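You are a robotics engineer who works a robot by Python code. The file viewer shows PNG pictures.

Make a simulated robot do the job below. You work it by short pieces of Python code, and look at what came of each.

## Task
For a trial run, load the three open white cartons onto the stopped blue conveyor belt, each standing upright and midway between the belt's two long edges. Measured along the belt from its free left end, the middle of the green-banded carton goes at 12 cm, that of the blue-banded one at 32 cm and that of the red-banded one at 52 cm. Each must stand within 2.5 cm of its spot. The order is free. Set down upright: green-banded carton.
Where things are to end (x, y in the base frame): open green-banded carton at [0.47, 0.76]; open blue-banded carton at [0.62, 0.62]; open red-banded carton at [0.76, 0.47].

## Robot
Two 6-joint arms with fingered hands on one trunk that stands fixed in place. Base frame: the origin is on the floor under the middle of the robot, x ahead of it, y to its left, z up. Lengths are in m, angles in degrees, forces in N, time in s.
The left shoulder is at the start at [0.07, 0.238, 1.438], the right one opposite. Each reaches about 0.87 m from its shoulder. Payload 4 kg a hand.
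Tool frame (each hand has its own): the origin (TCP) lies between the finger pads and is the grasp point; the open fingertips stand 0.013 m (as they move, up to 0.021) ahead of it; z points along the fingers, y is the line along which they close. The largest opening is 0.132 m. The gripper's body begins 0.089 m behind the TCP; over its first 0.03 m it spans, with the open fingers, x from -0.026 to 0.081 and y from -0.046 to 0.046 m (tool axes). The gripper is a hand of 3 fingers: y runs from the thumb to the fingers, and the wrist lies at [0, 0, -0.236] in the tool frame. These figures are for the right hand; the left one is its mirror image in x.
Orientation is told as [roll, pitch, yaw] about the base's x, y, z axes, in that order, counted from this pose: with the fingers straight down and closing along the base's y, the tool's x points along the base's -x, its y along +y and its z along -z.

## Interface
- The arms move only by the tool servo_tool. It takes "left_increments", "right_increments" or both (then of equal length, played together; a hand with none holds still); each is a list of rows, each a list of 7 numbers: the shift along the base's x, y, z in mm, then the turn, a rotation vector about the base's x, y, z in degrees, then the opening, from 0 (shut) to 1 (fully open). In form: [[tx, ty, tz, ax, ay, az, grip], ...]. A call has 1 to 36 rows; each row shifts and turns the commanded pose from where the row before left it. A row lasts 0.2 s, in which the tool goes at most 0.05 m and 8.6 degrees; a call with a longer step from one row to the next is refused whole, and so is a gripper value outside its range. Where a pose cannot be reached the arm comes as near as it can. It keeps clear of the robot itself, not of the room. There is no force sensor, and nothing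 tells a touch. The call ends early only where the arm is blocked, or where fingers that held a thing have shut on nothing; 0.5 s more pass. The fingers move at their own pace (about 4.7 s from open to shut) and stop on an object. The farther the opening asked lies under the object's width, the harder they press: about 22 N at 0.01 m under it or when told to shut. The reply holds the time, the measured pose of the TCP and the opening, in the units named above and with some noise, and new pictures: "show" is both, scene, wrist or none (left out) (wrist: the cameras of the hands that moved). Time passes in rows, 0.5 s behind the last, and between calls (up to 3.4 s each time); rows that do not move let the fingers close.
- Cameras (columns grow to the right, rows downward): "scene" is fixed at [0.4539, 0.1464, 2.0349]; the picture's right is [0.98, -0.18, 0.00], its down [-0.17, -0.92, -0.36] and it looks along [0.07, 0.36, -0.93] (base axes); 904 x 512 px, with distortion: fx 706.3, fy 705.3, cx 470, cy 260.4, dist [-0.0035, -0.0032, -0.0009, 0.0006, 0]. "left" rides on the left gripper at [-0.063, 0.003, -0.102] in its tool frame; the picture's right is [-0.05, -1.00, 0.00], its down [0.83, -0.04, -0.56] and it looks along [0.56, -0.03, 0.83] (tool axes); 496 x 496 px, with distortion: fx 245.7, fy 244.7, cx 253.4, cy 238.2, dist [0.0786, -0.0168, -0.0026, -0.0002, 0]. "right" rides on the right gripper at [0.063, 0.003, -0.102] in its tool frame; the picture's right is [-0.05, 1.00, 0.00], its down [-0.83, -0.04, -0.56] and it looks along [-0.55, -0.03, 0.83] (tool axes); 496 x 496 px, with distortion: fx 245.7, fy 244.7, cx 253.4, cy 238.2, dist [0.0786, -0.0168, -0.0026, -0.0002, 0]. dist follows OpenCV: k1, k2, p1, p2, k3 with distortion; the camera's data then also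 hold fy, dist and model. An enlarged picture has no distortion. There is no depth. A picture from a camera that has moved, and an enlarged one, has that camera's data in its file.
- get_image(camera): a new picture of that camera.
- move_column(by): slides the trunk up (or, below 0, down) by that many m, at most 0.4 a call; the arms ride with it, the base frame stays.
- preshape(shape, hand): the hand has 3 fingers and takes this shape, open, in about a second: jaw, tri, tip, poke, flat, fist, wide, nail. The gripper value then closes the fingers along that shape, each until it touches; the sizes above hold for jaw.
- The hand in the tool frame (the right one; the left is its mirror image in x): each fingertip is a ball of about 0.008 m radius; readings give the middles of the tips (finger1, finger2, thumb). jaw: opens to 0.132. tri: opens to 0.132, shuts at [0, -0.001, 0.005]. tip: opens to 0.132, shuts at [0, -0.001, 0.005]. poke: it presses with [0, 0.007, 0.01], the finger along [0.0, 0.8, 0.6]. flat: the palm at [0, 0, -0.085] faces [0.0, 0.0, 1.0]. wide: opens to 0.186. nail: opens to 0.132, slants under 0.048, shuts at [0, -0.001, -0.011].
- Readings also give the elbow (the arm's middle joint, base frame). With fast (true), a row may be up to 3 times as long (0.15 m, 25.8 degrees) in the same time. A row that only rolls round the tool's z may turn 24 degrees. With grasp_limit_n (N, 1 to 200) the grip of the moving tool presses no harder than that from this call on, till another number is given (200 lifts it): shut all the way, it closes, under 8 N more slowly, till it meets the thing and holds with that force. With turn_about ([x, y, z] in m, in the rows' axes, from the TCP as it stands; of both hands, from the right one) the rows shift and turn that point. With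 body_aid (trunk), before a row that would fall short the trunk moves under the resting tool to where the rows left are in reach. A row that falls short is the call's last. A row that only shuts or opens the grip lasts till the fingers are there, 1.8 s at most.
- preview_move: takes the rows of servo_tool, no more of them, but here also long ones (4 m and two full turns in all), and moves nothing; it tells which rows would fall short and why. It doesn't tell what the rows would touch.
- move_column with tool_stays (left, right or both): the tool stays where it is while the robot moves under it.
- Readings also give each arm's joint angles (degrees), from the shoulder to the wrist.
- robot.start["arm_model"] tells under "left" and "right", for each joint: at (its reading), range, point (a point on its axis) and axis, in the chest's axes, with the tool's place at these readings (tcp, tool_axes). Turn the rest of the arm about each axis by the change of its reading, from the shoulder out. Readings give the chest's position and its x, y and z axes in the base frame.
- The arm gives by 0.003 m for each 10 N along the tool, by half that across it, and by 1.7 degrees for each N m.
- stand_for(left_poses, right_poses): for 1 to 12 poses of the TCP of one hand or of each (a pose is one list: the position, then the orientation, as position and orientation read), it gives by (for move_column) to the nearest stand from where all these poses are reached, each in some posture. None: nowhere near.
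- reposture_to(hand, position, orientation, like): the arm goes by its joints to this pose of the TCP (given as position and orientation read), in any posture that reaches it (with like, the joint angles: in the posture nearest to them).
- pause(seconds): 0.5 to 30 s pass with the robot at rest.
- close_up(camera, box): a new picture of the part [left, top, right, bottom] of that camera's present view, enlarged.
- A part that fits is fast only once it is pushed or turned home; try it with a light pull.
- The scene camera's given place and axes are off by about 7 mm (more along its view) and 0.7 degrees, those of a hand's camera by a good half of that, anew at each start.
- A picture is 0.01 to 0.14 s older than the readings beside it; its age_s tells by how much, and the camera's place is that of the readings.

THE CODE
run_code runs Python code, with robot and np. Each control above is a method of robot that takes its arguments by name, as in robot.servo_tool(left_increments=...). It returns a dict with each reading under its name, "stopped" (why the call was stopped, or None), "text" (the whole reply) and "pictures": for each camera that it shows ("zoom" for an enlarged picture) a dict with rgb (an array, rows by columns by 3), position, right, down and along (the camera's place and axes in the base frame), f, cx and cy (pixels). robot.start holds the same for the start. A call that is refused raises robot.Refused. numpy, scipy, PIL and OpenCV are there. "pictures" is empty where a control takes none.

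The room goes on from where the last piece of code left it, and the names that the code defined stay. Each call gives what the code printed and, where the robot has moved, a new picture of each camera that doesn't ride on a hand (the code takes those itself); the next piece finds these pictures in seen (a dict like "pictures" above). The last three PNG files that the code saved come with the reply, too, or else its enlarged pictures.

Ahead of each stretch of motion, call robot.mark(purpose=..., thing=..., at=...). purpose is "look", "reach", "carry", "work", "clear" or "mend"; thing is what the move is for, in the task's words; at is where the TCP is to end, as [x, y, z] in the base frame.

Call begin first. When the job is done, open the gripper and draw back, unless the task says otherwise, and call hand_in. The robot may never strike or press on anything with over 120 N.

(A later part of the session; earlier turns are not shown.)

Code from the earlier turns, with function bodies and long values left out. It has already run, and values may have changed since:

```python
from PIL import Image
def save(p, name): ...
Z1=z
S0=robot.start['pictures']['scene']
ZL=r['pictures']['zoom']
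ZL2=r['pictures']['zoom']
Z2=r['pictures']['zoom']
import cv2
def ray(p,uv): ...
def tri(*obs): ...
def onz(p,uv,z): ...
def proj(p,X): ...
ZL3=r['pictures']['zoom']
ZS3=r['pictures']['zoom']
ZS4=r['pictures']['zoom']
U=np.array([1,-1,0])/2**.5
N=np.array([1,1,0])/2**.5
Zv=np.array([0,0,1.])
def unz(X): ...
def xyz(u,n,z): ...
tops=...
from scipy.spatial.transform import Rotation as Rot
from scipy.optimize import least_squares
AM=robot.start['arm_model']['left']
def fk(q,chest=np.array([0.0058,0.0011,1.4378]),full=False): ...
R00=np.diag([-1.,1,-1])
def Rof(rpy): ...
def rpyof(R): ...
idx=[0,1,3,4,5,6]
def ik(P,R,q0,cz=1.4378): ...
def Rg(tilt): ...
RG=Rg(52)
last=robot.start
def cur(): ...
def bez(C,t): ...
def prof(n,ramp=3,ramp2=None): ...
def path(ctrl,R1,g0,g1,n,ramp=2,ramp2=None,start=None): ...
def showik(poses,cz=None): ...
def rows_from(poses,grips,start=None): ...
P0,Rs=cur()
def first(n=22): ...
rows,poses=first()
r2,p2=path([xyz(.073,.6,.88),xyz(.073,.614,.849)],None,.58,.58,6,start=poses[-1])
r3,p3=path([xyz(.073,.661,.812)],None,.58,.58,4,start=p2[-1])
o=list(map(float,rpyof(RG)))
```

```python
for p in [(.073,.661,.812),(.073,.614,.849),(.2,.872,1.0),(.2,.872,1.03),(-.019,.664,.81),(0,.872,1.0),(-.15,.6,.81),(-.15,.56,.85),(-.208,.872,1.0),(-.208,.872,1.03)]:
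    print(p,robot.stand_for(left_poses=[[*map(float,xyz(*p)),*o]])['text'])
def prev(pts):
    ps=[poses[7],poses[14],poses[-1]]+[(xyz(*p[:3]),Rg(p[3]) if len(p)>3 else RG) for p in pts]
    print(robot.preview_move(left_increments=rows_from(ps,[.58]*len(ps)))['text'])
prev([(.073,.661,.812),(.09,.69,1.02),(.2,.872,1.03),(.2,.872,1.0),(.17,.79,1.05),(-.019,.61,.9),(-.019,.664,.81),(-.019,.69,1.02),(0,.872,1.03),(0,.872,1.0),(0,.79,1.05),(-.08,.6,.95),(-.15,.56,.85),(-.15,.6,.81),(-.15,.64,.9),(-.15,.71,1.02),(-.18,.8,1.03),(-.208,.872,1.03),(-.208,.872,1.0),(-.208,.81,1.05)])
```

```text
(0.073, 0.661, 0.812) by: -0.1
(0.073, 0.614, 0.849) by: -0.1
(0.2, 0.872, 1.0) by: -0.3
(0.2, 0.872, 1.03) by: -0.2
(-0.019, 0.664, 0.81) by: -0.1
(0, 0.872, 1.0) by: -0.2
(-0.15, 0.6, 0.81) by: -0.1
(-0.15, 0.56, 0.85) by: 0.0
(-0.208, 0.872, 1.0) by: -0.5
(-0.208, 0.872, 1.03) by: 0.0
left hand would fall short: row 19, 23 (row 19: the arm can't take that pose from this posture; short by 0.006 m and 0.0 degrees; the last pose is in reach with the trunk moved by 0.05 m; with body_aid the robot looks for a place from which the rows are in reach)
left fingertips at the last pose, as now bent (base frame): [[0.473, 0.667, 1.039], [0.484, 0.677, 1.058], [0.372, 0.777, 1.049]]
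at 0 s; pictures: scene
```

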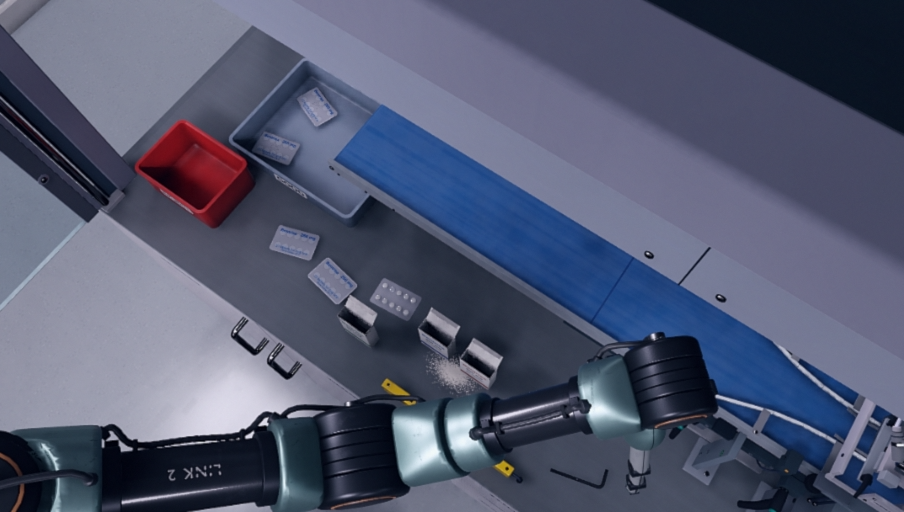

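```python
def go(rows,**kw):
    global last
    r=robot.servo_tool(left_increments=rows,**kw); last=r
    print('stopped',r['stopped'],'t',r['time_s'],'unz',np.round(unz(r['left_position']),4).tolist(),r['left_orientation'],'w',r['left_width'],r['left_joint angles'],r['left_fingertips'],r['chest position'])
    return r
robot.mark(purpose='reach',thing='red-banded carton',at=list(map(float,xyz(.073,.661,.812))))
r=go(rows,show='both'); L1=r['pictures']['left']
Image.fromarray(L1['rgb']).resize((992,992),Image.LANCZOS).save('l1.png')
```

```text
stopped None t 5.5 unz [0.0715, 0.6042, 0.9811] [0.2, 51.9, -134.7] w 0.076 [-13.0, 1.7, 0.0, 109.9, -38.0, -61.7, -36.1] [[-0.0118, 0.0463, 0.0057], [0.0119, 0.046, 0.0055], [0.0004, -0.0472, 0.0036]] [0.0032, -0.0015, 1.4371]
at 5 s; pictures: scene, l1.png
```

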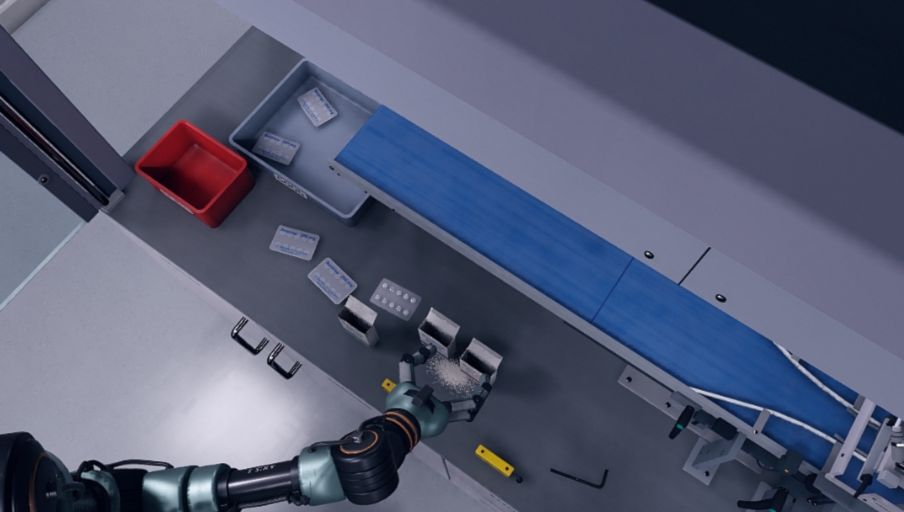

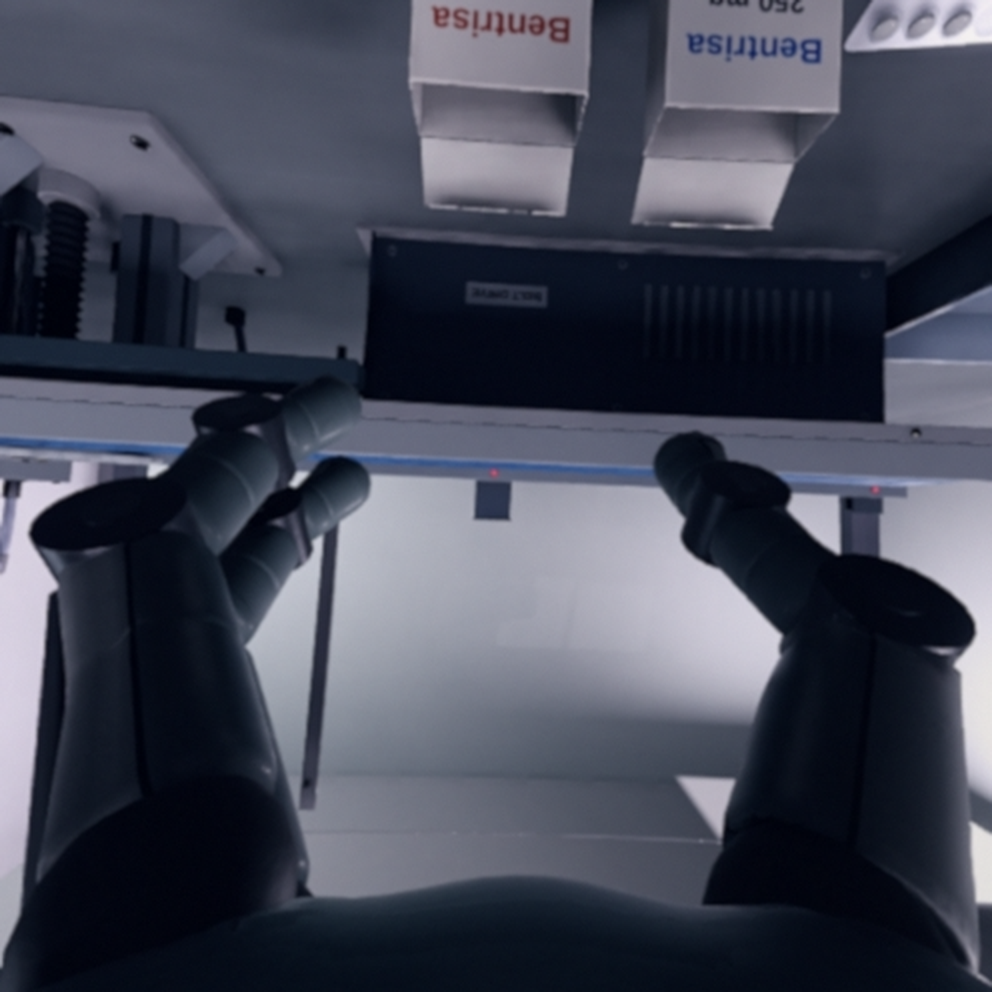

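```python
r = robot.close_up(camera='scene', box=[360,325,540,445]); ZH=r['pictures']['zoom']
def tool2base(v,st=None):
    P,R=st or cur(); return P+np.array(v)@R.T
im=ZH['rgb'].copy()
for t in last['left_fingertips']:
    uv=proj(ZH,tool2base(t))[0];print(uv);cv2.circle(im,tuple(int(round(a)) for a in uv),3,(255,0,0),-1)
Image.fromarray(im).save('zh.png')
r = robot.close_up(camera='left', box=[190,0,320,130]); ZA=r['pictures']['zoom']
r = robot.close_up(camera='left', box=[300,0,430,130]); ZB=r['pictures']['zoom']
Image.fromarray(np.hstack([ZA['rgb'],ZB['rgb']])).save('zab.png')
r = robot.close_up(camera='left', box=[200,180,300,280]); ZC=r['pictures']['zoom']
r = robot.close_up(camera='left', box=[396,180,496,280]); ZD=r['pictures']['zoom']
Image.fromarray(np.hstack([ZC['rgb'],ZD['rgb']])).save('zcd.png')
print(unz(L1['position']))
ST1=cur()
```

```text
[589.338 286.654]
[612.53 241.88]
[382.688 119.973]
[0.076 0.485 0.995]
at 5 s; pictures: zh.png, zab.png, zcd.png
```

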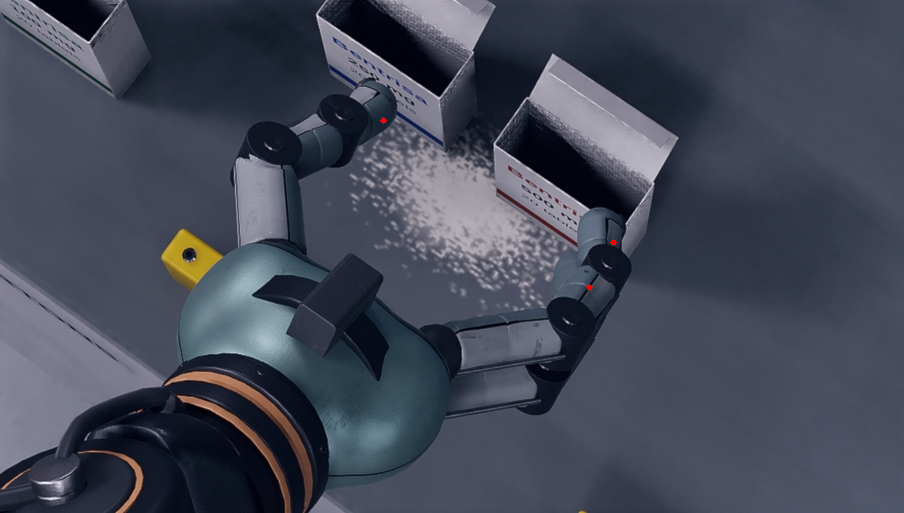

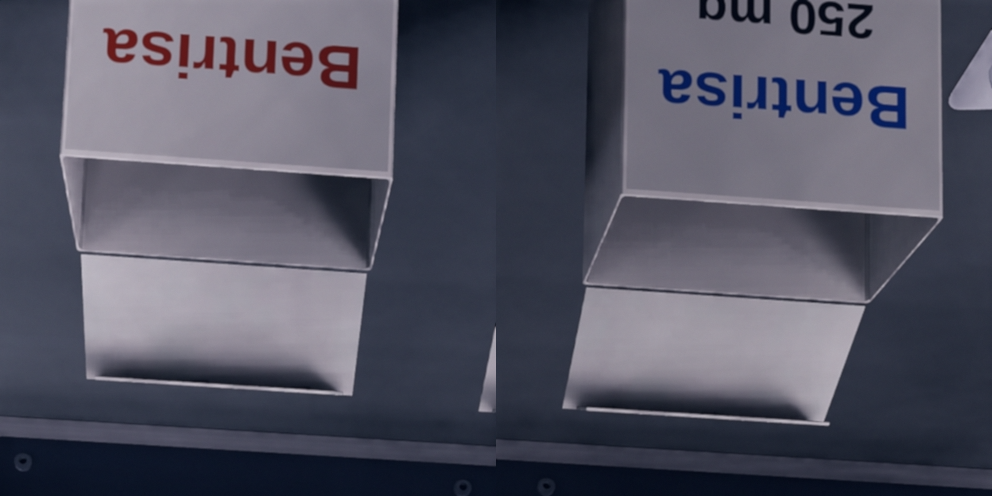

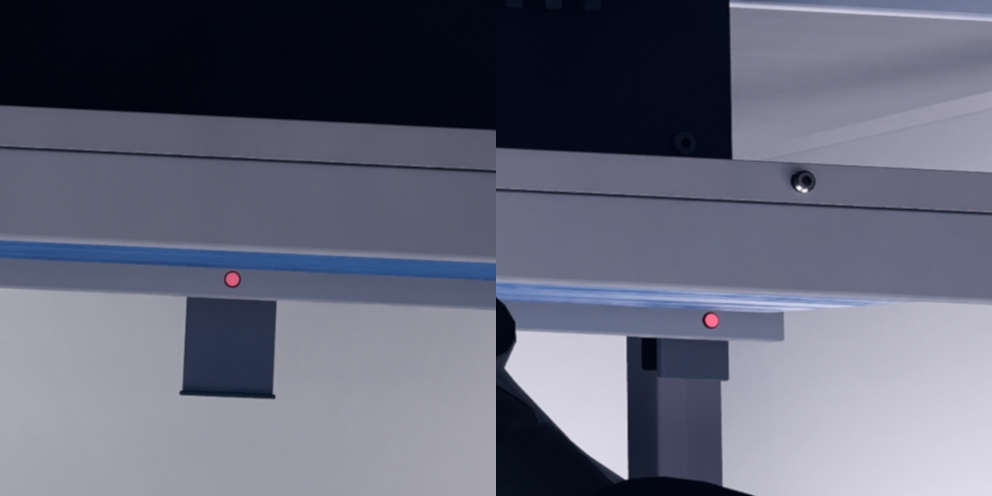

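```python
r = robot.close_up(camera='left', box=[110,175,210,275]); ZF=r['pictures']['zoom']
r = robot.close_up(camera='left', box=[305,195,405,295]); ZT=r['pictures']['zoom']
ims=[]
for p in (ZF,ZT):
    im=np.clip((p['rgb']/255.)**0.6*255,0,255).astype(np.uint8).copy()
    for t in last['left_fingertips']:
        X=tool2base(t);uv=proj(p,X)[0];d=(X-p['position'])@p['along'];print(uv,0.008*p['f']/d)
        cv2.circle(im,tuple(int(round(a)) for a in uv),int(0.008*p['f']/d),(255,0,0),1)
    ims.append(im)
Image.fromarray(np.hstack(ims)).save('zft.png')
r = robot.close_up(camera='scene', box=[390,335,505,400]); ZH2=r['pictures']['zoom']
im=ZH2['rgb'].copy()
for t in last['left_fingertips']:
    p=ZH2;X=tool2base(t);uv=proj(p,X)[0];d=(X-p['position'])@p['along'];print(uv,0.008*p['f']/d)
Image.fromarray(im).save('zh2.png')
TIPS1=last['left_fingertips']
```

```text
[240.134 112.237] 83.89815452809161
[277.994 319.232] 75.4903886895627
[1181.747  275.053] 78.76410480882407
[-709.349   13.817] 83.8226509937867
[-671.523  220.626] 75.42245166300744
[231.417 176.486] 78.69322162524418
[724.668 450.109] 41.606018432776764
[767.433 367.55 ] 42.12223058542403
[343.626 142.766] 41.18042550607983
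at 5 s; pictures: zft.png, zh2.png
```

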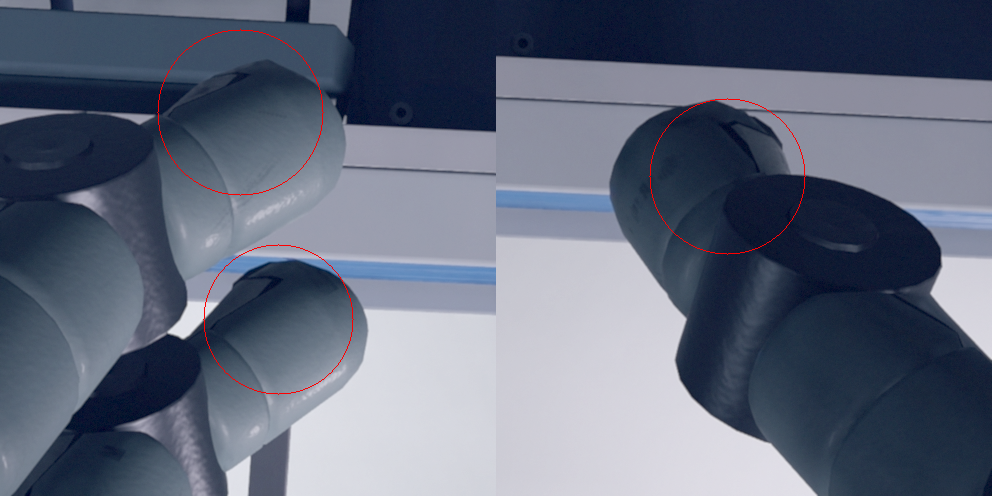

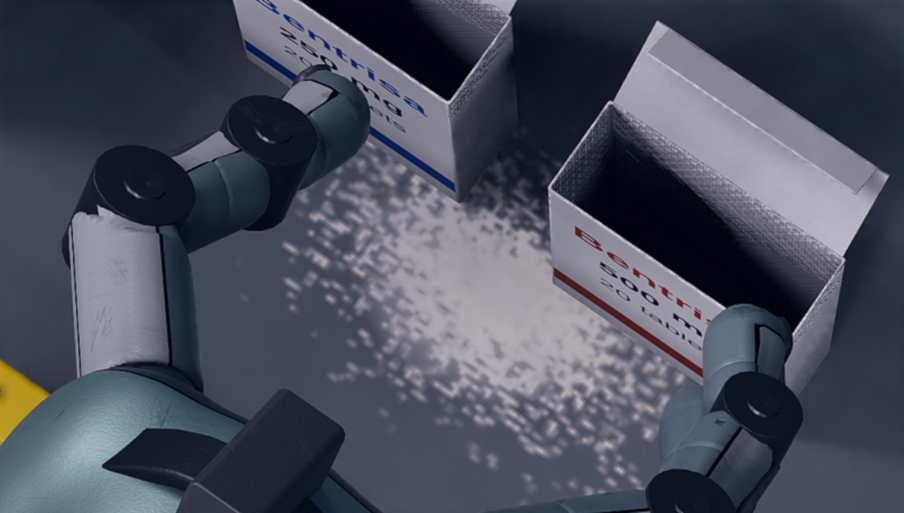

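```python
def corr(p,x):
    k=0 if p['position'][2]>1.9 else 6
    M=np.stack([p['right'],p['down'],p['along']],1)
    M2=M@Rot.from_rotvec(x[k+3:k+6]).as_matrix()
    q=dict(p);q['position']=np.array(p['position'])+M@x[k:k+3];q['right'],q['down'],q['along']=M2.T
    return q
names=['green','blue','red']
sg={'FL':(-1,-1),'FR':(1,-1),'BR':(1,1),'BL':(-1,1)}
def cpt(x,k,c):
    i=names.index(k);u,n,a=x[16+3*i:19+3*i];Lc,W,H,zt=x[12:16]
    s,t=sg[c[1:]];du,dn=s*Lc/2,t*W/2
    return xyz(u+du*np.cos(a)-dn*np.sin(a),n+du*np.sin(a)+dn*np.cos(a),zt+(H if c[0]=='t' else 0))
OB=[]
for k,(p,c,b) in tops.items():
    for nm,uv in zip(['tFL','tFR','tBR','tBL'],c): OB.append((p,k,nm,uv,2.5))
    OB.append((p,k,'bFR',b,2.5))
for nm,uv in [('tFL',(229,277)),('tFR',(303,200)),('tBR',(265,167)),('tBL',(190,246)),('bFR',(350,131)),('bBR',(316,104))]: OB.append((ZL,'red',nm,uv,2.5))
for nm,uv in [('tFR',(60,154)),('tFL',(392,178)),('tBL',(371,270)),('tBR',(77,250))]: OB.append((ZA,'red',nm,uv,3))
for nm,uv in [('tFR',(126,193)),('tFL',(446,217)),('tBL',(374,302)),('tBR',(87,283))]: OB.append((ZB,'blue',nm,uv,3))
T=[tool2base(t,ST1) for t in TIPS1]
FIX=[(ZF,T[0],(262,146),20),(ZF,T[1],(290,342),20),(ZT,T[2],(196,184),15),(ZH2,T[0],(702,428),8),(ZH2,T[1],(746,348),8),(ZH2,T[2],(326,111),6)]
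FREE=[[(Z2,(483,361),2),(ZL2,(323,158),1.5)],[(Z2,(167,313),2),(ZL2,(273,304),1.5)],[(Z1,(318,420),2),(ZL,(311,424),2.5)],[(ZS2,(429,439),2),(ZD,(307,181),4)]]
def res(x):
    r=list(x[:12]/np.array([.005,.005,.008,.01,.01,.01,.003,.003,.004,.006,.006,.006]))
    for p,k,c,uv,s in OB: r+=list((proj(corr(p,x),cpt(x,k,c))[0]-uv)/s)
    for p,X,uv,s in FIX: r+=list((proj(corr(p,x),X)[0]-uv)/s)
    for f in FREE:
        X,_=tri(*[(corr(p,x),uv) for p,uv,s in f])
        for p,uv,s in f: r+=list((proj(corr(p,x),X)[0]-uv)/s)
    return np.array(r)
x0=np.r_[np.zeros(12),.062,.0238,.09,.748,-.15,.601,0,-.0186,.664,0,.0726,.6607,0]
def fit():
    global XC
    s=least_squares(res,x0,x_scale=1e-3);XC=s.x;sd=np.sqrt(np.diag(np.linalg.inv(s.jac.T@s.jac)))
    np.set_printoptions(precision=4)
    print('scene',XC[:6],'hand',XC[6:12]);print('LWH zt',XC[12:16],sd[12:16]);print(XC[16:].reshape(3,3),sd[16:]);print(s.fun.round(1))
fit()
C=lambda p:corr(p,XC)
for f in FREE: print(unz(tri(*[(C(p),uv) for p,uv,s in f])[0]))
print('seam',unz(tri((C(ZS3),(183,377)),(C(ZL3),(179,170)))[0]))
def ontool(p,uv,xv,st):
    o,d=ray(p,uv);P,R=st;o=R.T@(o-P);d=R.T@d;return o+d*(xv-o[0])/d[0]
for nm,uv,xv in [('k1',(143,183),.011),('k2',(270,130),.010),('tip',(326,111),0),('k1edge',(96,170),.011),('k2edge',(228,115),.01),('fk2',(761,406),.022)]: print(nm,ontool(C(ZH2),uv,xv,ST1))
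print('fk1',ontool(C(ZH),(569,315),.023,ST1))
```

```text
scene [-0.0001  0.0013  0.0026 -0.0035  0.0033 -0.0033] hand [ 0.0003 -0.0016 -0.0073 -0.0021  0.0008 -0.0018]
LWH zt [0.0617 0.0234 0.0926 0.7528] [0.0005 0.0003 0.0019 0.0028]
[[-0.1403  0.598   0.    ]
 [-0.01    0.6604 -0.003 ]
 [ 0.0801  0.6574  0.0016]] [0.0017 0.0015 0.0095 0.001  0.0011 0.0088 0.0006 0.001  0.0081]
[-0.   0.3  0.3 -0.4  0.3 -0.3  0.1 -0.5 -1.8 -0.4  0.1 -0.3  0.3  0.3 -0.7 -0.2  0.3 -0.  -0.1 -0.1  0.2  0.   0.1 -0.   0.4 -0.  -0.2  0.2  0.  -0.2 -0.
  0.1 -0.  -0.2  0.4  0.1 -0.2 -0.2 -0.4  0.  -0.1  0.  -0.3  0.2  0.8  0.3 -0.2 -0.4 -0.7 -0.   0.1  1.   0.3 -0.5 -0.   0.4 -0.3 -0.  -0.3 -0.4  0.2 -0.2
 -0.2  0.3  0.4  0.1 -0.2 -0.1  0.1 -0.3  0.1 -0.5  0.3 -0.6  0.3  0.5  0.2 -0.3  0.1 -0.6 -0.5  1.  -0.1 -0.2  0.1 -0.   0.1  0.2 -0.1  0.  -0.   0.  -0.
  0.   0.2 -0.   0.3  0. ]
[0.3249 0.604  0.7547]
[0.2157 0.5461 0.7894]
[-0.0349  0.5456  0.7932]
[-0.1806  0.7783  0.9327]
seam [0.2022 0.7919 0.9481]
k1 [ 0.011  -0.0596 -0.0509]
k2 [ 0.01   -0.0501 -0.0184]
tip [ 0.     -0.0478  0.006 ]
k1edge [ 0.011  -0.0677 -0.0551]
k2edge [ 0.01   -0.058  -0.0215]
fk2 [ 0.022   0.0569 -0.018 ]
fk1 [ 0.023   0.0576 -0.0515]
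at 5 s; pictures: none, as the robot has not moved
```

```python
TZ=RG[:,2]
Pg=xyz(.0835,.6534,.822)
rows,poses=path([xyz(.082,.595,.885),Pg-0.052*TZ],RG,.58,.58,7)
r=go(rows,show='wrist'); L2=r['pictures']['left']; ST2=cur()
def overlay(p,name,ks=names,sc=2):
    im=cv2.resize(np.clip((p['rgb']/255.)**0.8*255,0,255).astype(np.uint8),None,fx=sc,fy=sc,interpolation=cv2.INTER_CUBIC)
    for k in ks:
        for c in ['tFL','tFR','tBR','tBL','bFL','bFR']:
            uv=proj(C(p),cpt(XC,k,c))[0]
            if np.all(np.abs(uv)<1000):
                cv2.circle(im,tuple(int(round((a+.5)*sc-.5)) for a in uv),3,(0,255,0),1);print(k,c,(uv*sc).round(0))
    Image.fromarray(im).save(name)
overlay(L2,'l2.png',['red','blue'])
r = robot.close_up(camera='scene', box=[405,320,525,400]); ZH3=r['pictures']['zoom']; save(ZH3,'zh3.png')
```

```text
stopped None t 7.1 unz [0.0822, 0.6121, 0.8556] [-0.2, 51.9, -135.2] w 0.076 [-7.1, 0.8, 0.0, 81.5, -50.8, -45.0, -17.0] [[-0.0118, 0.0463, 0.0057], [0.0119, 0.046, 0.0055], [0.0004, -0.0472, 0.0036]] [0.0036, -0.0014, 1.4371]
red tFL [606. 453.]
red tFR [418. 444.]
red tBR [428. 453.]
red tBL [592. 460.]
red bFL [616. 178.]
red bFR [431. 167.]
blue tFL [879. 465.]
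blue tFR [689. 457.]
blue tBR [664. 464.]
blue tBL [829. 471.]
blue bFL [883. 192.]
blue bFR [698. 187.]
at 7 s; pictures: scene, l2.png, zh3.png
```

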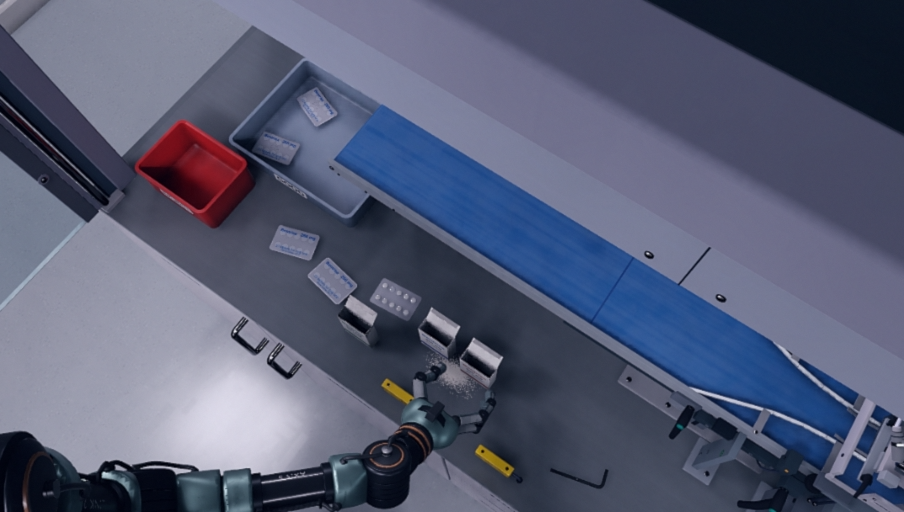

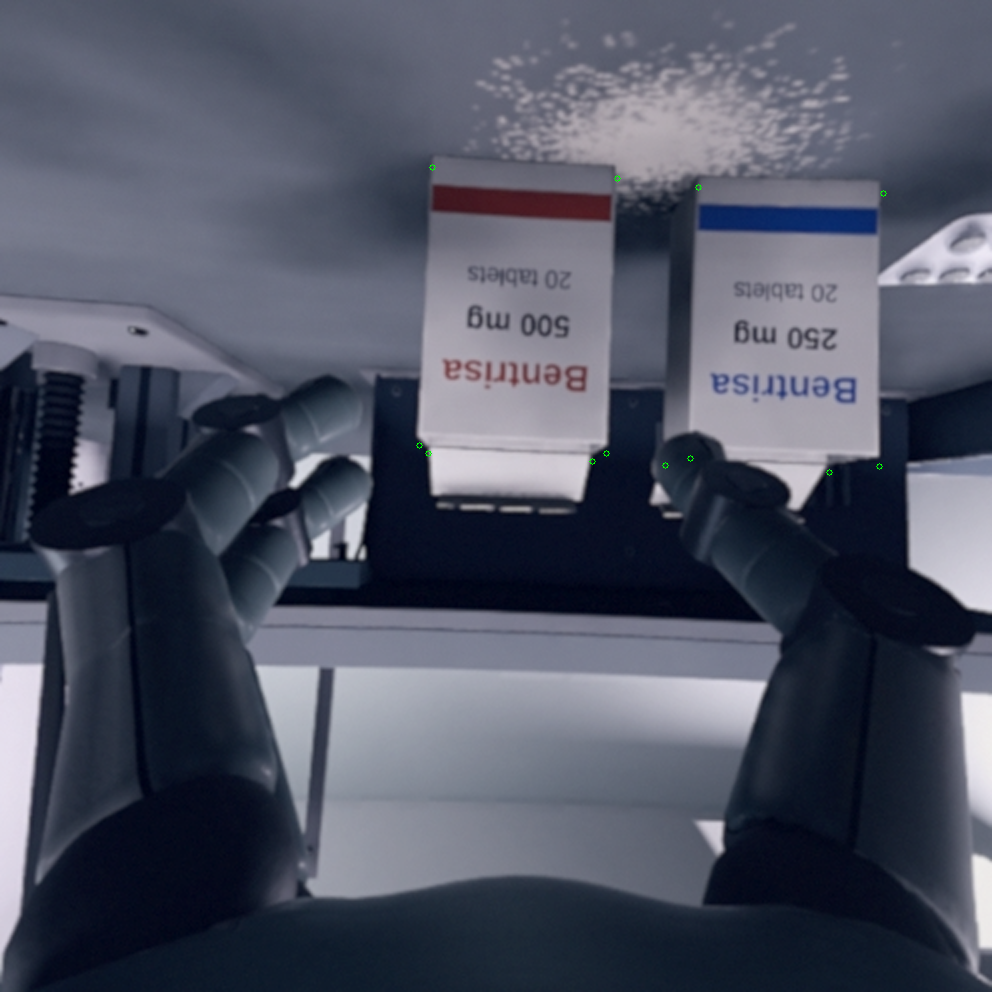

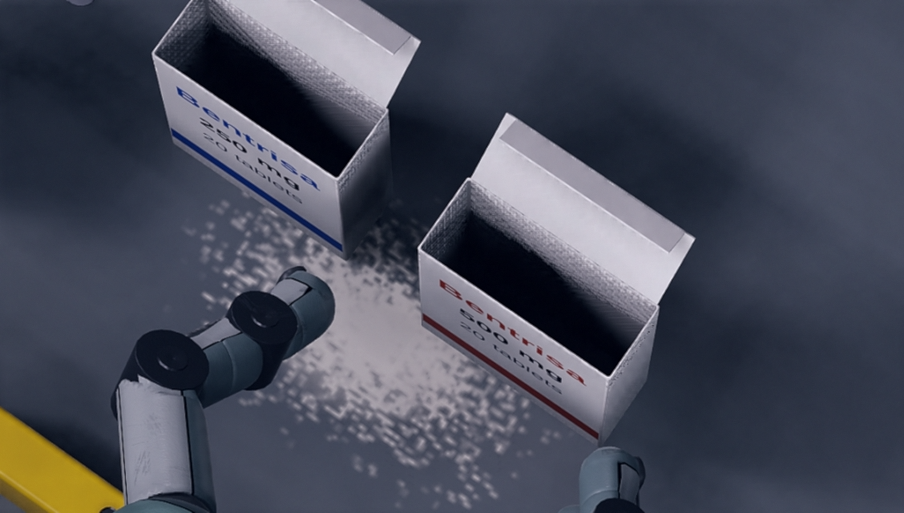

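```python
h=lambda uv:((uv[0]+.5)/2-.5,(uv[1]+.5)/2-.5)
for k,nm,uv in [('red','bFR',(433,155)),('red','bFL',(615,166)),('red','tFR',(417,436)),('red','tFL',(607,445)),('blue','bFR',(699,176)),('blue','bFL',(879,182)),('blue','tFL',(878,456))]:
    OB.append((L2,k,nm,h(uv),1.0))
T2=[tool2base(t,ST2) for t in last['left_fingertips']]
FIX+=[(ZH3,T2[2],(303,301),5),(ZH3,T2[1],(611,478),6)]
fit()
for f in FREE: print(unz(tri(*[(C(p),uv) for p,uv,s in f])[0]))
print('seam',unz(tri((C(ZS3),(183,377)),(C(ZL3),(179,170)))[0]))
```

```text
scene [-0.0006 -0.0007 -0.0062 -0.0038  0.0037 -0.0068] hand [-0.0001 -0.0013 -0.0082  0.0046  0.0031 -0.0026]
LWH zt [0.0624 0.0236 0.0956 0.7459] [0.0003 0.0003 0.0004 0.0012]
[[-0.1425  0.5981  0.0038]
 [-0.0113  0.6617 -0.0002]
 [ 0.0802  0.659   0.0054]] [0.0012 0.0012 0.0093 0.0006 0.0009 0.0077 0.0005 0.0007 0.0072]
[-0.1 -0.1 -0.8 -0.4  0.4 -0.7 -0.  -0.4 -2.1  0.8  0.5 -0.4  0.2  0.1 -0.6 -0.3  0.3 -0.1 -0.3 -0.2  0.4  0.6 -0.1 -0.4  0.3 -0.3 -0.4 -0.  -0.2 -0.5 -0.3
  0.3  0.1 -0.2  0.7  0.1  0.  -0.1 -0.3  0.1 -0.1  0.5 -0.5  0.4  0.7  0.2 -0.3 -0.6 -0.9  0.2  0.4  0.8  0.6 -0.7  0.5  0.3 -0.7 -0.3 -0.4 -0.7  0.6 -0.4
 -0.4  0.2 -0.6 -0.1 -0.8 -0.3  0.1 -0.5 -0.3  0.3  0.6  0.3  0.8  0.1 -0.8  0.  -0.5  0.2  1.2 -0.2  0.1  0.8  0.3 -0.2  0.5 -0.3  0.1  0.9 -0.3 -0.2 -0.4
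 -0.4 -0.5  1.3  0.8  0.7  0.8 -0.8 -0.1 -0.2  0.2 -0.   0.   0.1 -0.1  0.  -0.   0.1 -0.   0.   0.2 -0.   0.3 -0. ]
[0.3278 0.6057 0.7505]
[0.2175 0.547  0.7848]
[-0.0362  0.5458  0.7864]
[-0.1837  0.78    0.93  ]
seam [0.2029 0.7942 0.9471]
at 7 s; pictures: none, as the robot has not moved
```

```python
Pg=xyz(.0828,.656,.820)
rows,poses=path([Pg],RG,.58,.555,4)
r=go(rows,show='wrist',grasp_limit_n=4); L3=r['pictures']['left']; ST3=cur()
overlay(L3,'l3.png',['red'])
r = robot.close_up(camera='scene', box=[405,320,525,400]); ZH4=r['pictures']['zoom']; save(ZH4,'zh4.png')
```

```text
stopped None t 8.4 unz [0.0839, 0.6569, 0.8189] [-0.1, 51.9, -135.2] w 0.0727 [2.2, 4.3, 0.0, 63.9, -53.9, -38.7, -8.4] [[-0.0117, 0.0442, 0.005], [0.0121, 0.044, 0.0048], [0.0004, -0.0451, 0.0041]] [0.0035, -0.0014, 1.4371]
red tFL [649. 573.]
red tFR [387. 562.]
red tBR [405. 554.]
red tBL [623. 563.]
red bFL [661. 187.]
red bFR [409. 172.]
at 8 s; pictures: scene, l3.png, zh4.png
```

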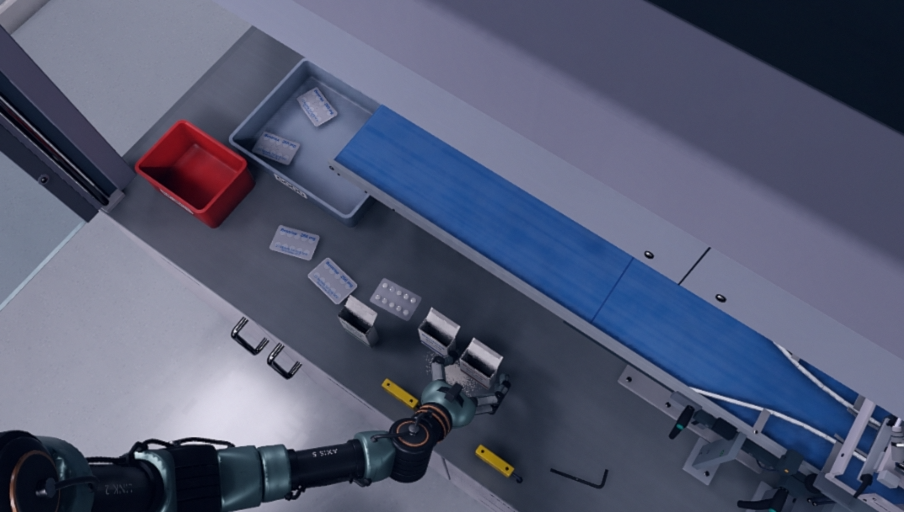

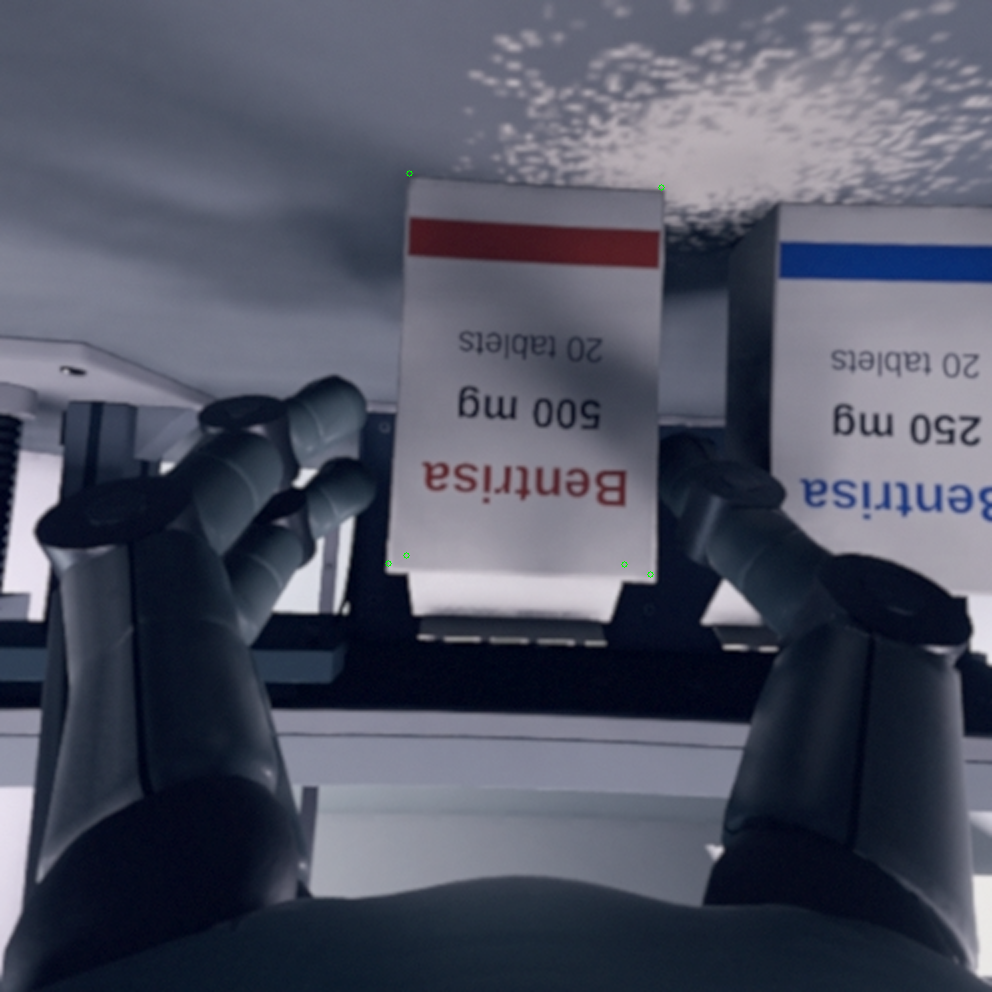

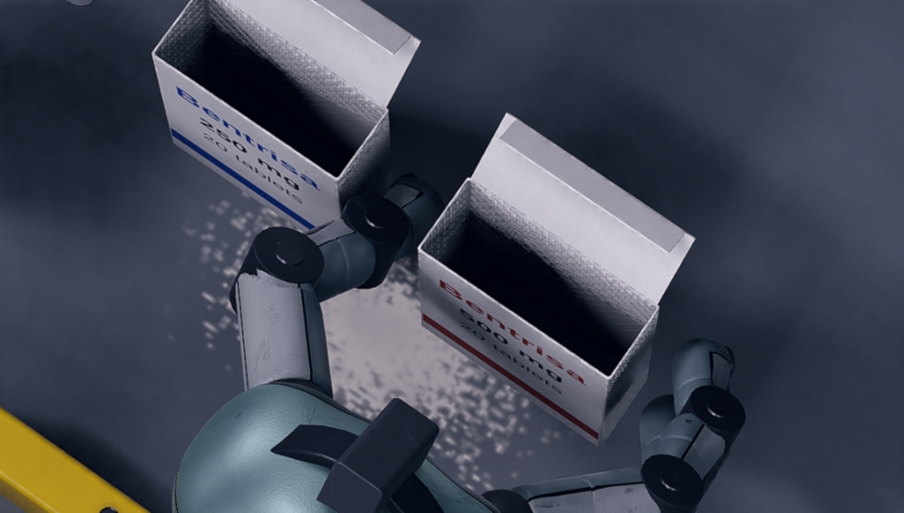

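```python
T3=[tool2base(t,ST3) for t in last['left_fingertips']]
for X,uv in zip(T3,[(669,423),(703,368),(416,207)]): print(unz(X),unz(onz(C(ZH4),uv,X[2])))
print(unz(cpt(XC,'red','tFL')),unz(cpt(XC,'red','tBR')))
```

```text
[0.128  0.6535 0.8066] [0.1283 0.653  0.8066]
[0.1279 0.6681 0.8254] [0.1289 0.6671 0.8254]
[0.0388 0.6605 0.8167] [0.0381 0.6607 0.8167]
[0.0491 0.647  0.8415] [0.1114 0.6709 0.8415]
at 8 s; pictures: none, as the robot has not moved
```

```python
d=xyz(-.003,-.001,0)*1000/2
r=go([[*map(float,d),0,0,0,.52],[*map(float,d),0,0,0,.48],[0,0,0,0,0,0,0]],show='wrist',grasp_limit_n=4); L4=r['pictures']['left']; ST4=cur()
overlay(L4,'l4.png',['red'])
r = robot.close_up(camera='scene', box=[405,320,525,400]); ZH5=r['pictures']['zoom']; save(ZH5,'zh5.png')
```

```text
stopped None t 10.1 unz [0.0808, 0.6569, 0.8182] [-0.1, 51.9, -135.2] w 0.0581 [1.7, 4.5, 0.0, 64.6, -53.4, -38.9, -8.9] [[-0.0122, 0.0378, 0.0054], [0.0122, 0.0388, 0.005], [0.0, -0.0381, 0.0042]] [0.0036, -0.0013, 1.4371]
red tFL [644. 571.]
red tFR [382. 560.]
red tBR [401. 553.]
red tBL [619. 562.]
red bFL [655. 186.]
red bFR [404. 172.]
at 10 s; pictures: scene, l4.png, zh5.png
```

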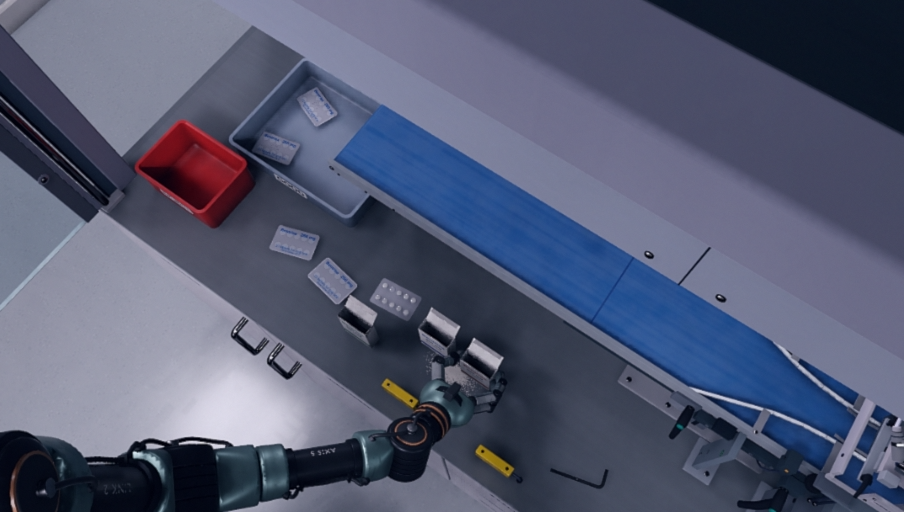

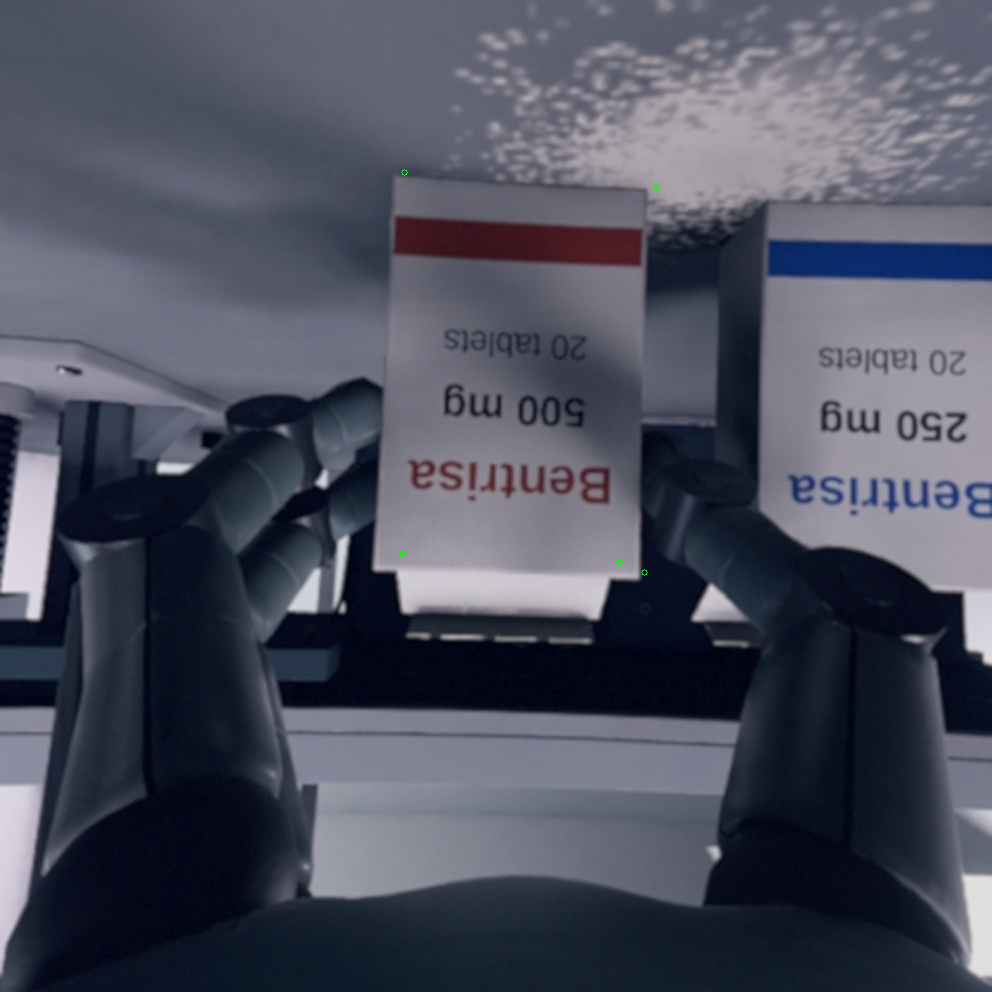

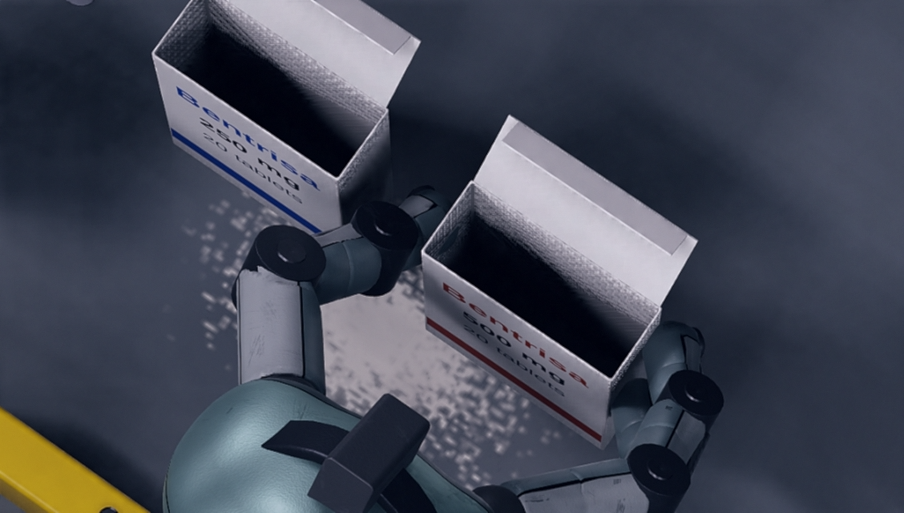

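```python
zb=.947
print('belt end',unz(onz(C(ZS2),(210,257),zb)),unz(onz(C(ZS2),(387,52),zb)),'rail',unz(onz(C(ZS2),(187,260),zb)))
print('guides',unz(onz(C(ZS4),(615,290),zb+.02)),unz(onz(C(ZS4),(665,185),zb+.02)))
HG=cur()[0][2]-.746; print('TCP above bottom',HG)
rows,poses=path([xyz(.081,.657,.97),xyz(.085,.65,1.09),xyz(.15,.76,1.07),xyz(.2,.868,1.07),xyz(.2,.868,1.04)],None,0,0,18,3)
for p,_ in poses: print(unz(p))
pv=robot.preview_move(left_increments=rows)['text'];print(pv)
if 'every row is in reach' in pv:
    robot.mark(purpose='carry',thing='red-banded carton',at=list(map(float,xyz(.2,.868,zb+HG))))
    r=go(rows,show='wrist'); L5=r['pictures']['left']; ST5=cur()
    overlay(L5,'l5.png',[])
    r = robot.close_up(camera='scene', box=[540,225,710,345]); ZH6=r['pictures']['zoom']; save(ZH6,'zh6.png')
```

```text
belt end [-0.3217  0.791   0.947 ] [-0.3224  0.9314  0.947 ] rail [-0.3297  0.7835  0.947 ]
guides [0.5848 0.8391 0.967 ] [0.5837 0.9024 0.967 ]
TCP above bottom 0.07220000000000004
[0.0808 0.6569 0.8254]
[0.0808 0.6569 0.8399]
[0.0811 0.6569 0.8617]
[0.0818 0.6574 0.8906]
[0.0832 0.6588 0.9195]
[0.0858 0.6619 0.9482]
[0.09   0.6676 0.9763]
[0.0965 0.6772 1.0028]
[0.1057 0.6919 1.0258]
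[0.1175 0.7115 1.0435]
[0.1306 0.7345 1.0551]
[0.1443 0.7592 1.0615]
[0.1579 0.7846 1.0641]
[0.1714 0.8103 1.0636]
[0.1844 0.8359 1.0599]
[0.1936 0.8546 1.0542]
[0.1989 0.8656 1.0466]
[0.2   0.868 1.04 ]
every row is in reach
left fingertips at the last pose, as now bent (base frame): [[0.778, 0.442, 1.028], [0.788, 0.453, 1.047], [0.729, 0.501, 1.038]]
stopped None t 14.7 unz [0.1978, 0.8659, 1.041] [-0.1, 51.9, -135.2] w 0.0579 [42.3, 10.6, 0.0, 46.1, -30.7, -50.2, -37.8] [[-0.0122, 0.0378, 0.0054], [0.0115, 0.0373, 0.0055], [0.0, -0.0381, 0.0042]] [0.0058, -0.0002, 1.4379]
at 15 s; pictures: scene, l5.png, zh6.png
```

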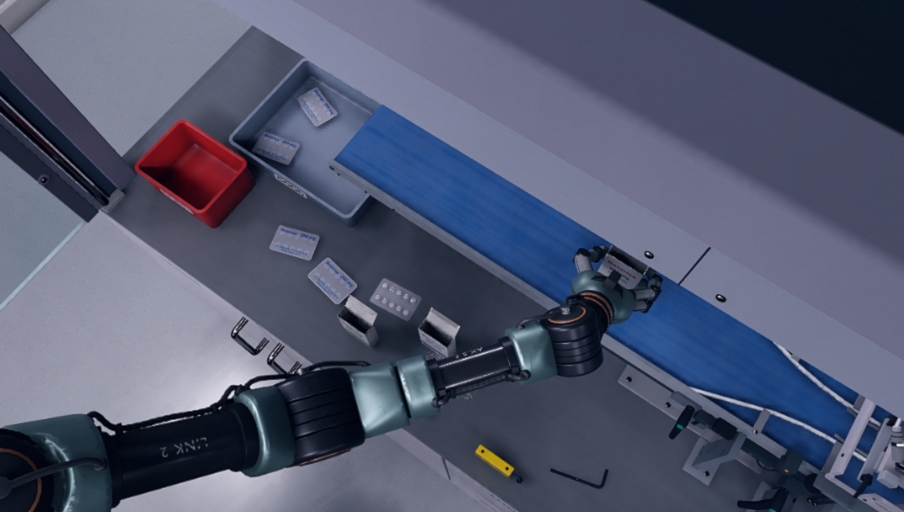

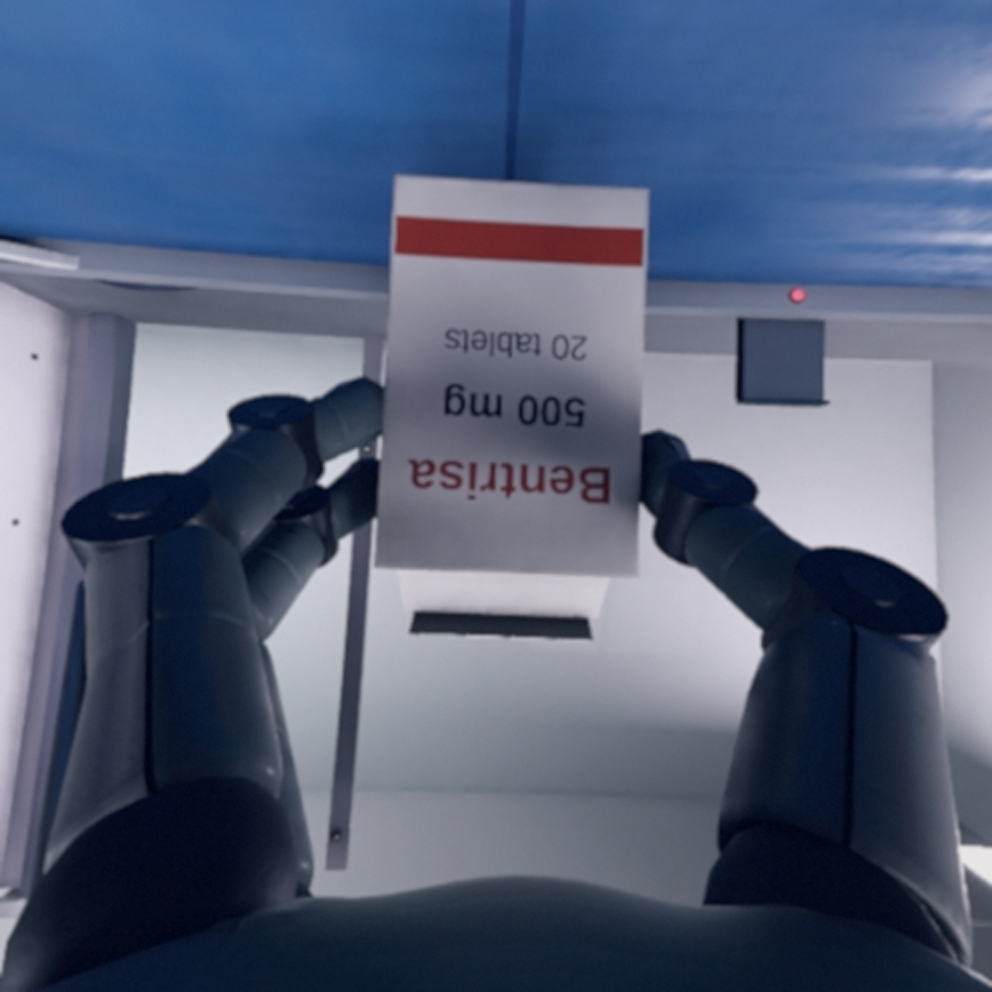

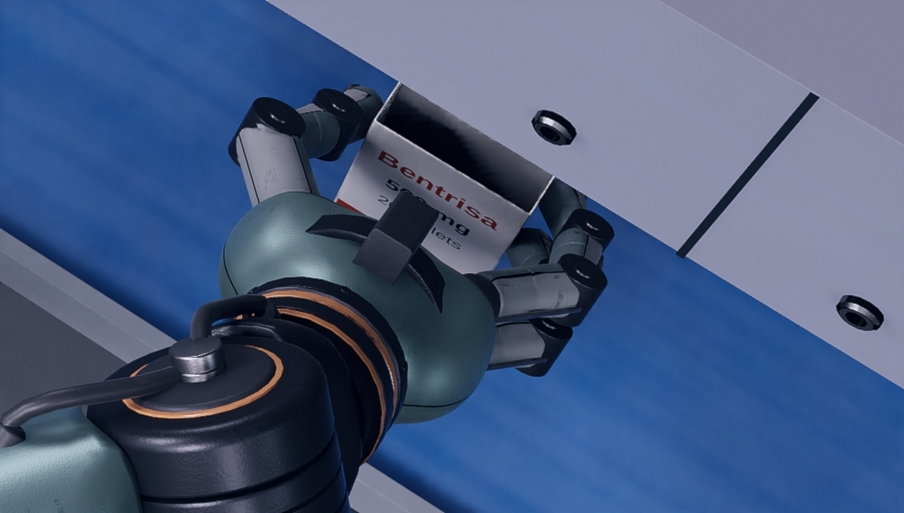

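```python
r = robot.close_up(camera='left', box=[345,120,445,220]); ZE=r['pictures']['zoom']; save(ZE,'ze.png')
im=ZE['rgb'].astype(int);m=(im[...,0]-im[...,1]>60);ys,xs=np.nonzero(m);led=(xs.mean(),ys.mean());print(led)
im=ZC['rgb'].astype(int);m=(im[...,0]-im[...,1]>60);ys,xs=np.nonzero(m);led1=(xs.mean(),ys.mean());print(led1)
X,e=tri((C(ZE),led),(C(ZC),led1));print('led',unz(X),e)
print('raw',unz(tri((ZE,led),(ZC,led1))[0]))
def onn(p,uv,n):
    o,d=ray(p,uv); return o+d*(n-o@N)/(d@N)
for p,l in ((ZE,led),(ZC,led1)):
    c=int(l[0])-40;col=p['rgb'][:,c-3:c+4].astype(float).mean(1);b=(col[:,2]-col[:,0])
    rr=np.nonzero(b[:int(l[1])+5]>0.5*(b[:int(l[1])].max()+b[int(l[1])+5]))[0]
    print(rr.min(),rr.max(),unz(onn(C(p),(c,rr.max()+.5),unz(X)[1])), 'near',unz(onn(C(p),(c,rr.min()-.5),.792)))
for z in (.92,.93,.94,.95): print(z,unz(onz(C(ZS3),(183,377),z)),unz(onz(C(ZL3),(179,170),z)),unz(onz(C(ZL3),(0,5),z)),unz(onz(C(L5),h((517,2)),z)),unz(onz(C(L5),h((510,175)),z)))
```

```text
(np.float64(267.6075581395349), np.float64(138.8968023255814))
(np.float64(232.0), np.float64(279.0))
led [0.0742 0.9449 0.9523] [0.0002632394048055685, 0.00026323940480546337]
raw [0.0753 0.9524 0.9552]
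0 110 [0.0816 0.9449 0.9474] near [0.1698 0.792  1.0194]
250 265 [0.0897 0.9449 0.9481] near [0.0857 0.792  0.9589]
0.92 [0.2025 0.8042 0.92  ] [0.1911 0.8029 0.92  ] [0.1902 0.8912 0.92  ] [0.2009 0.8609 0.92  ] [0.2005 0.9235 0.92  ]
0.93 [0.2027 0.8008 0.93  ] [0.1955 0.7994 0.93  ] [0.1946 0.8852 0.93  ] [0.2009 0.8516 0.93  ] [0.2005 0.9095 0.93  ]
0.94 [0.2028 0.7974 0.94  ] [0.1999 0.796  0.94  ] [0.199  0.8792 0.94  ] [0.201  0.8422 0.94  ] [0.2006 0.8954 0.94  ]
0.95 [0.2029 0.794  0.95  ] [0.2043 0.7925 0.95  ] [0.2034 0.8732 0.95  ] [0.201  0.8329 0.95  ] [0.2007 0.8813 0.95  ]
at 15 s; pictures: ze.png
```

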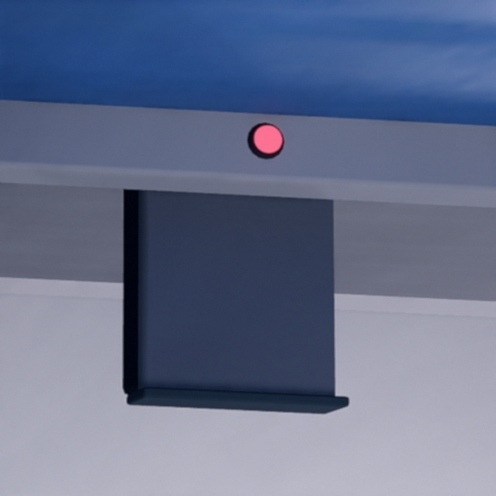

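```python
Zbefore=robot.close_up(camera='left', box=[180,50,340,210])['pictures']['zoom']
rows,poses=path([xyz(.199,.868,1.0175)],None,0,0,4,1,3)
r=go(rows,show='wrist'); L6=r['pictures']['left']; ST6=cur()
Zafter=robot.close_up(camera='left', box=[180,50,340,210])['pictures']['zoom']
Image.fromarray(np.hstack([Zbefore['rgb'],Zafter['rgb']])).save('ba.png')
ZE2=robot.close_up(camera='left', box=[345,120,445,220])['pictures']['zoom']
im=ZE2['rgb'].astype(int);m=(im[...,0]-im[...,1]>60);ys,xs=np.nonzero(m);led2=(xs.mean(),ys.mean())
X,e=tri((C(ZE),led),(C(ZC),led1),(C(ZE2),led2));print('led',unz(X),e)
```

```text
stopped None t 16.0 unz [0.1998, 0.8686, 1.0165] [-0.1, 51.9, -135.2] w 0.0579 [45.0, 10.1, 0.0, 36.9, -34.7, -44.8, -32.9] [[-0.0122, 0.0378, 0.0054], [0.0115, 0.0373, 0.0055], [0.0, -0.0381, 0.0042]] [0.0058, -0.0001, 1.4379]
led [0.0744 0.9454 0.9516] [0.0004811857917956065, 0.0010047228710322932, 0.0014456030615820764]
at 16 s; pictures: scene, ba.png
```

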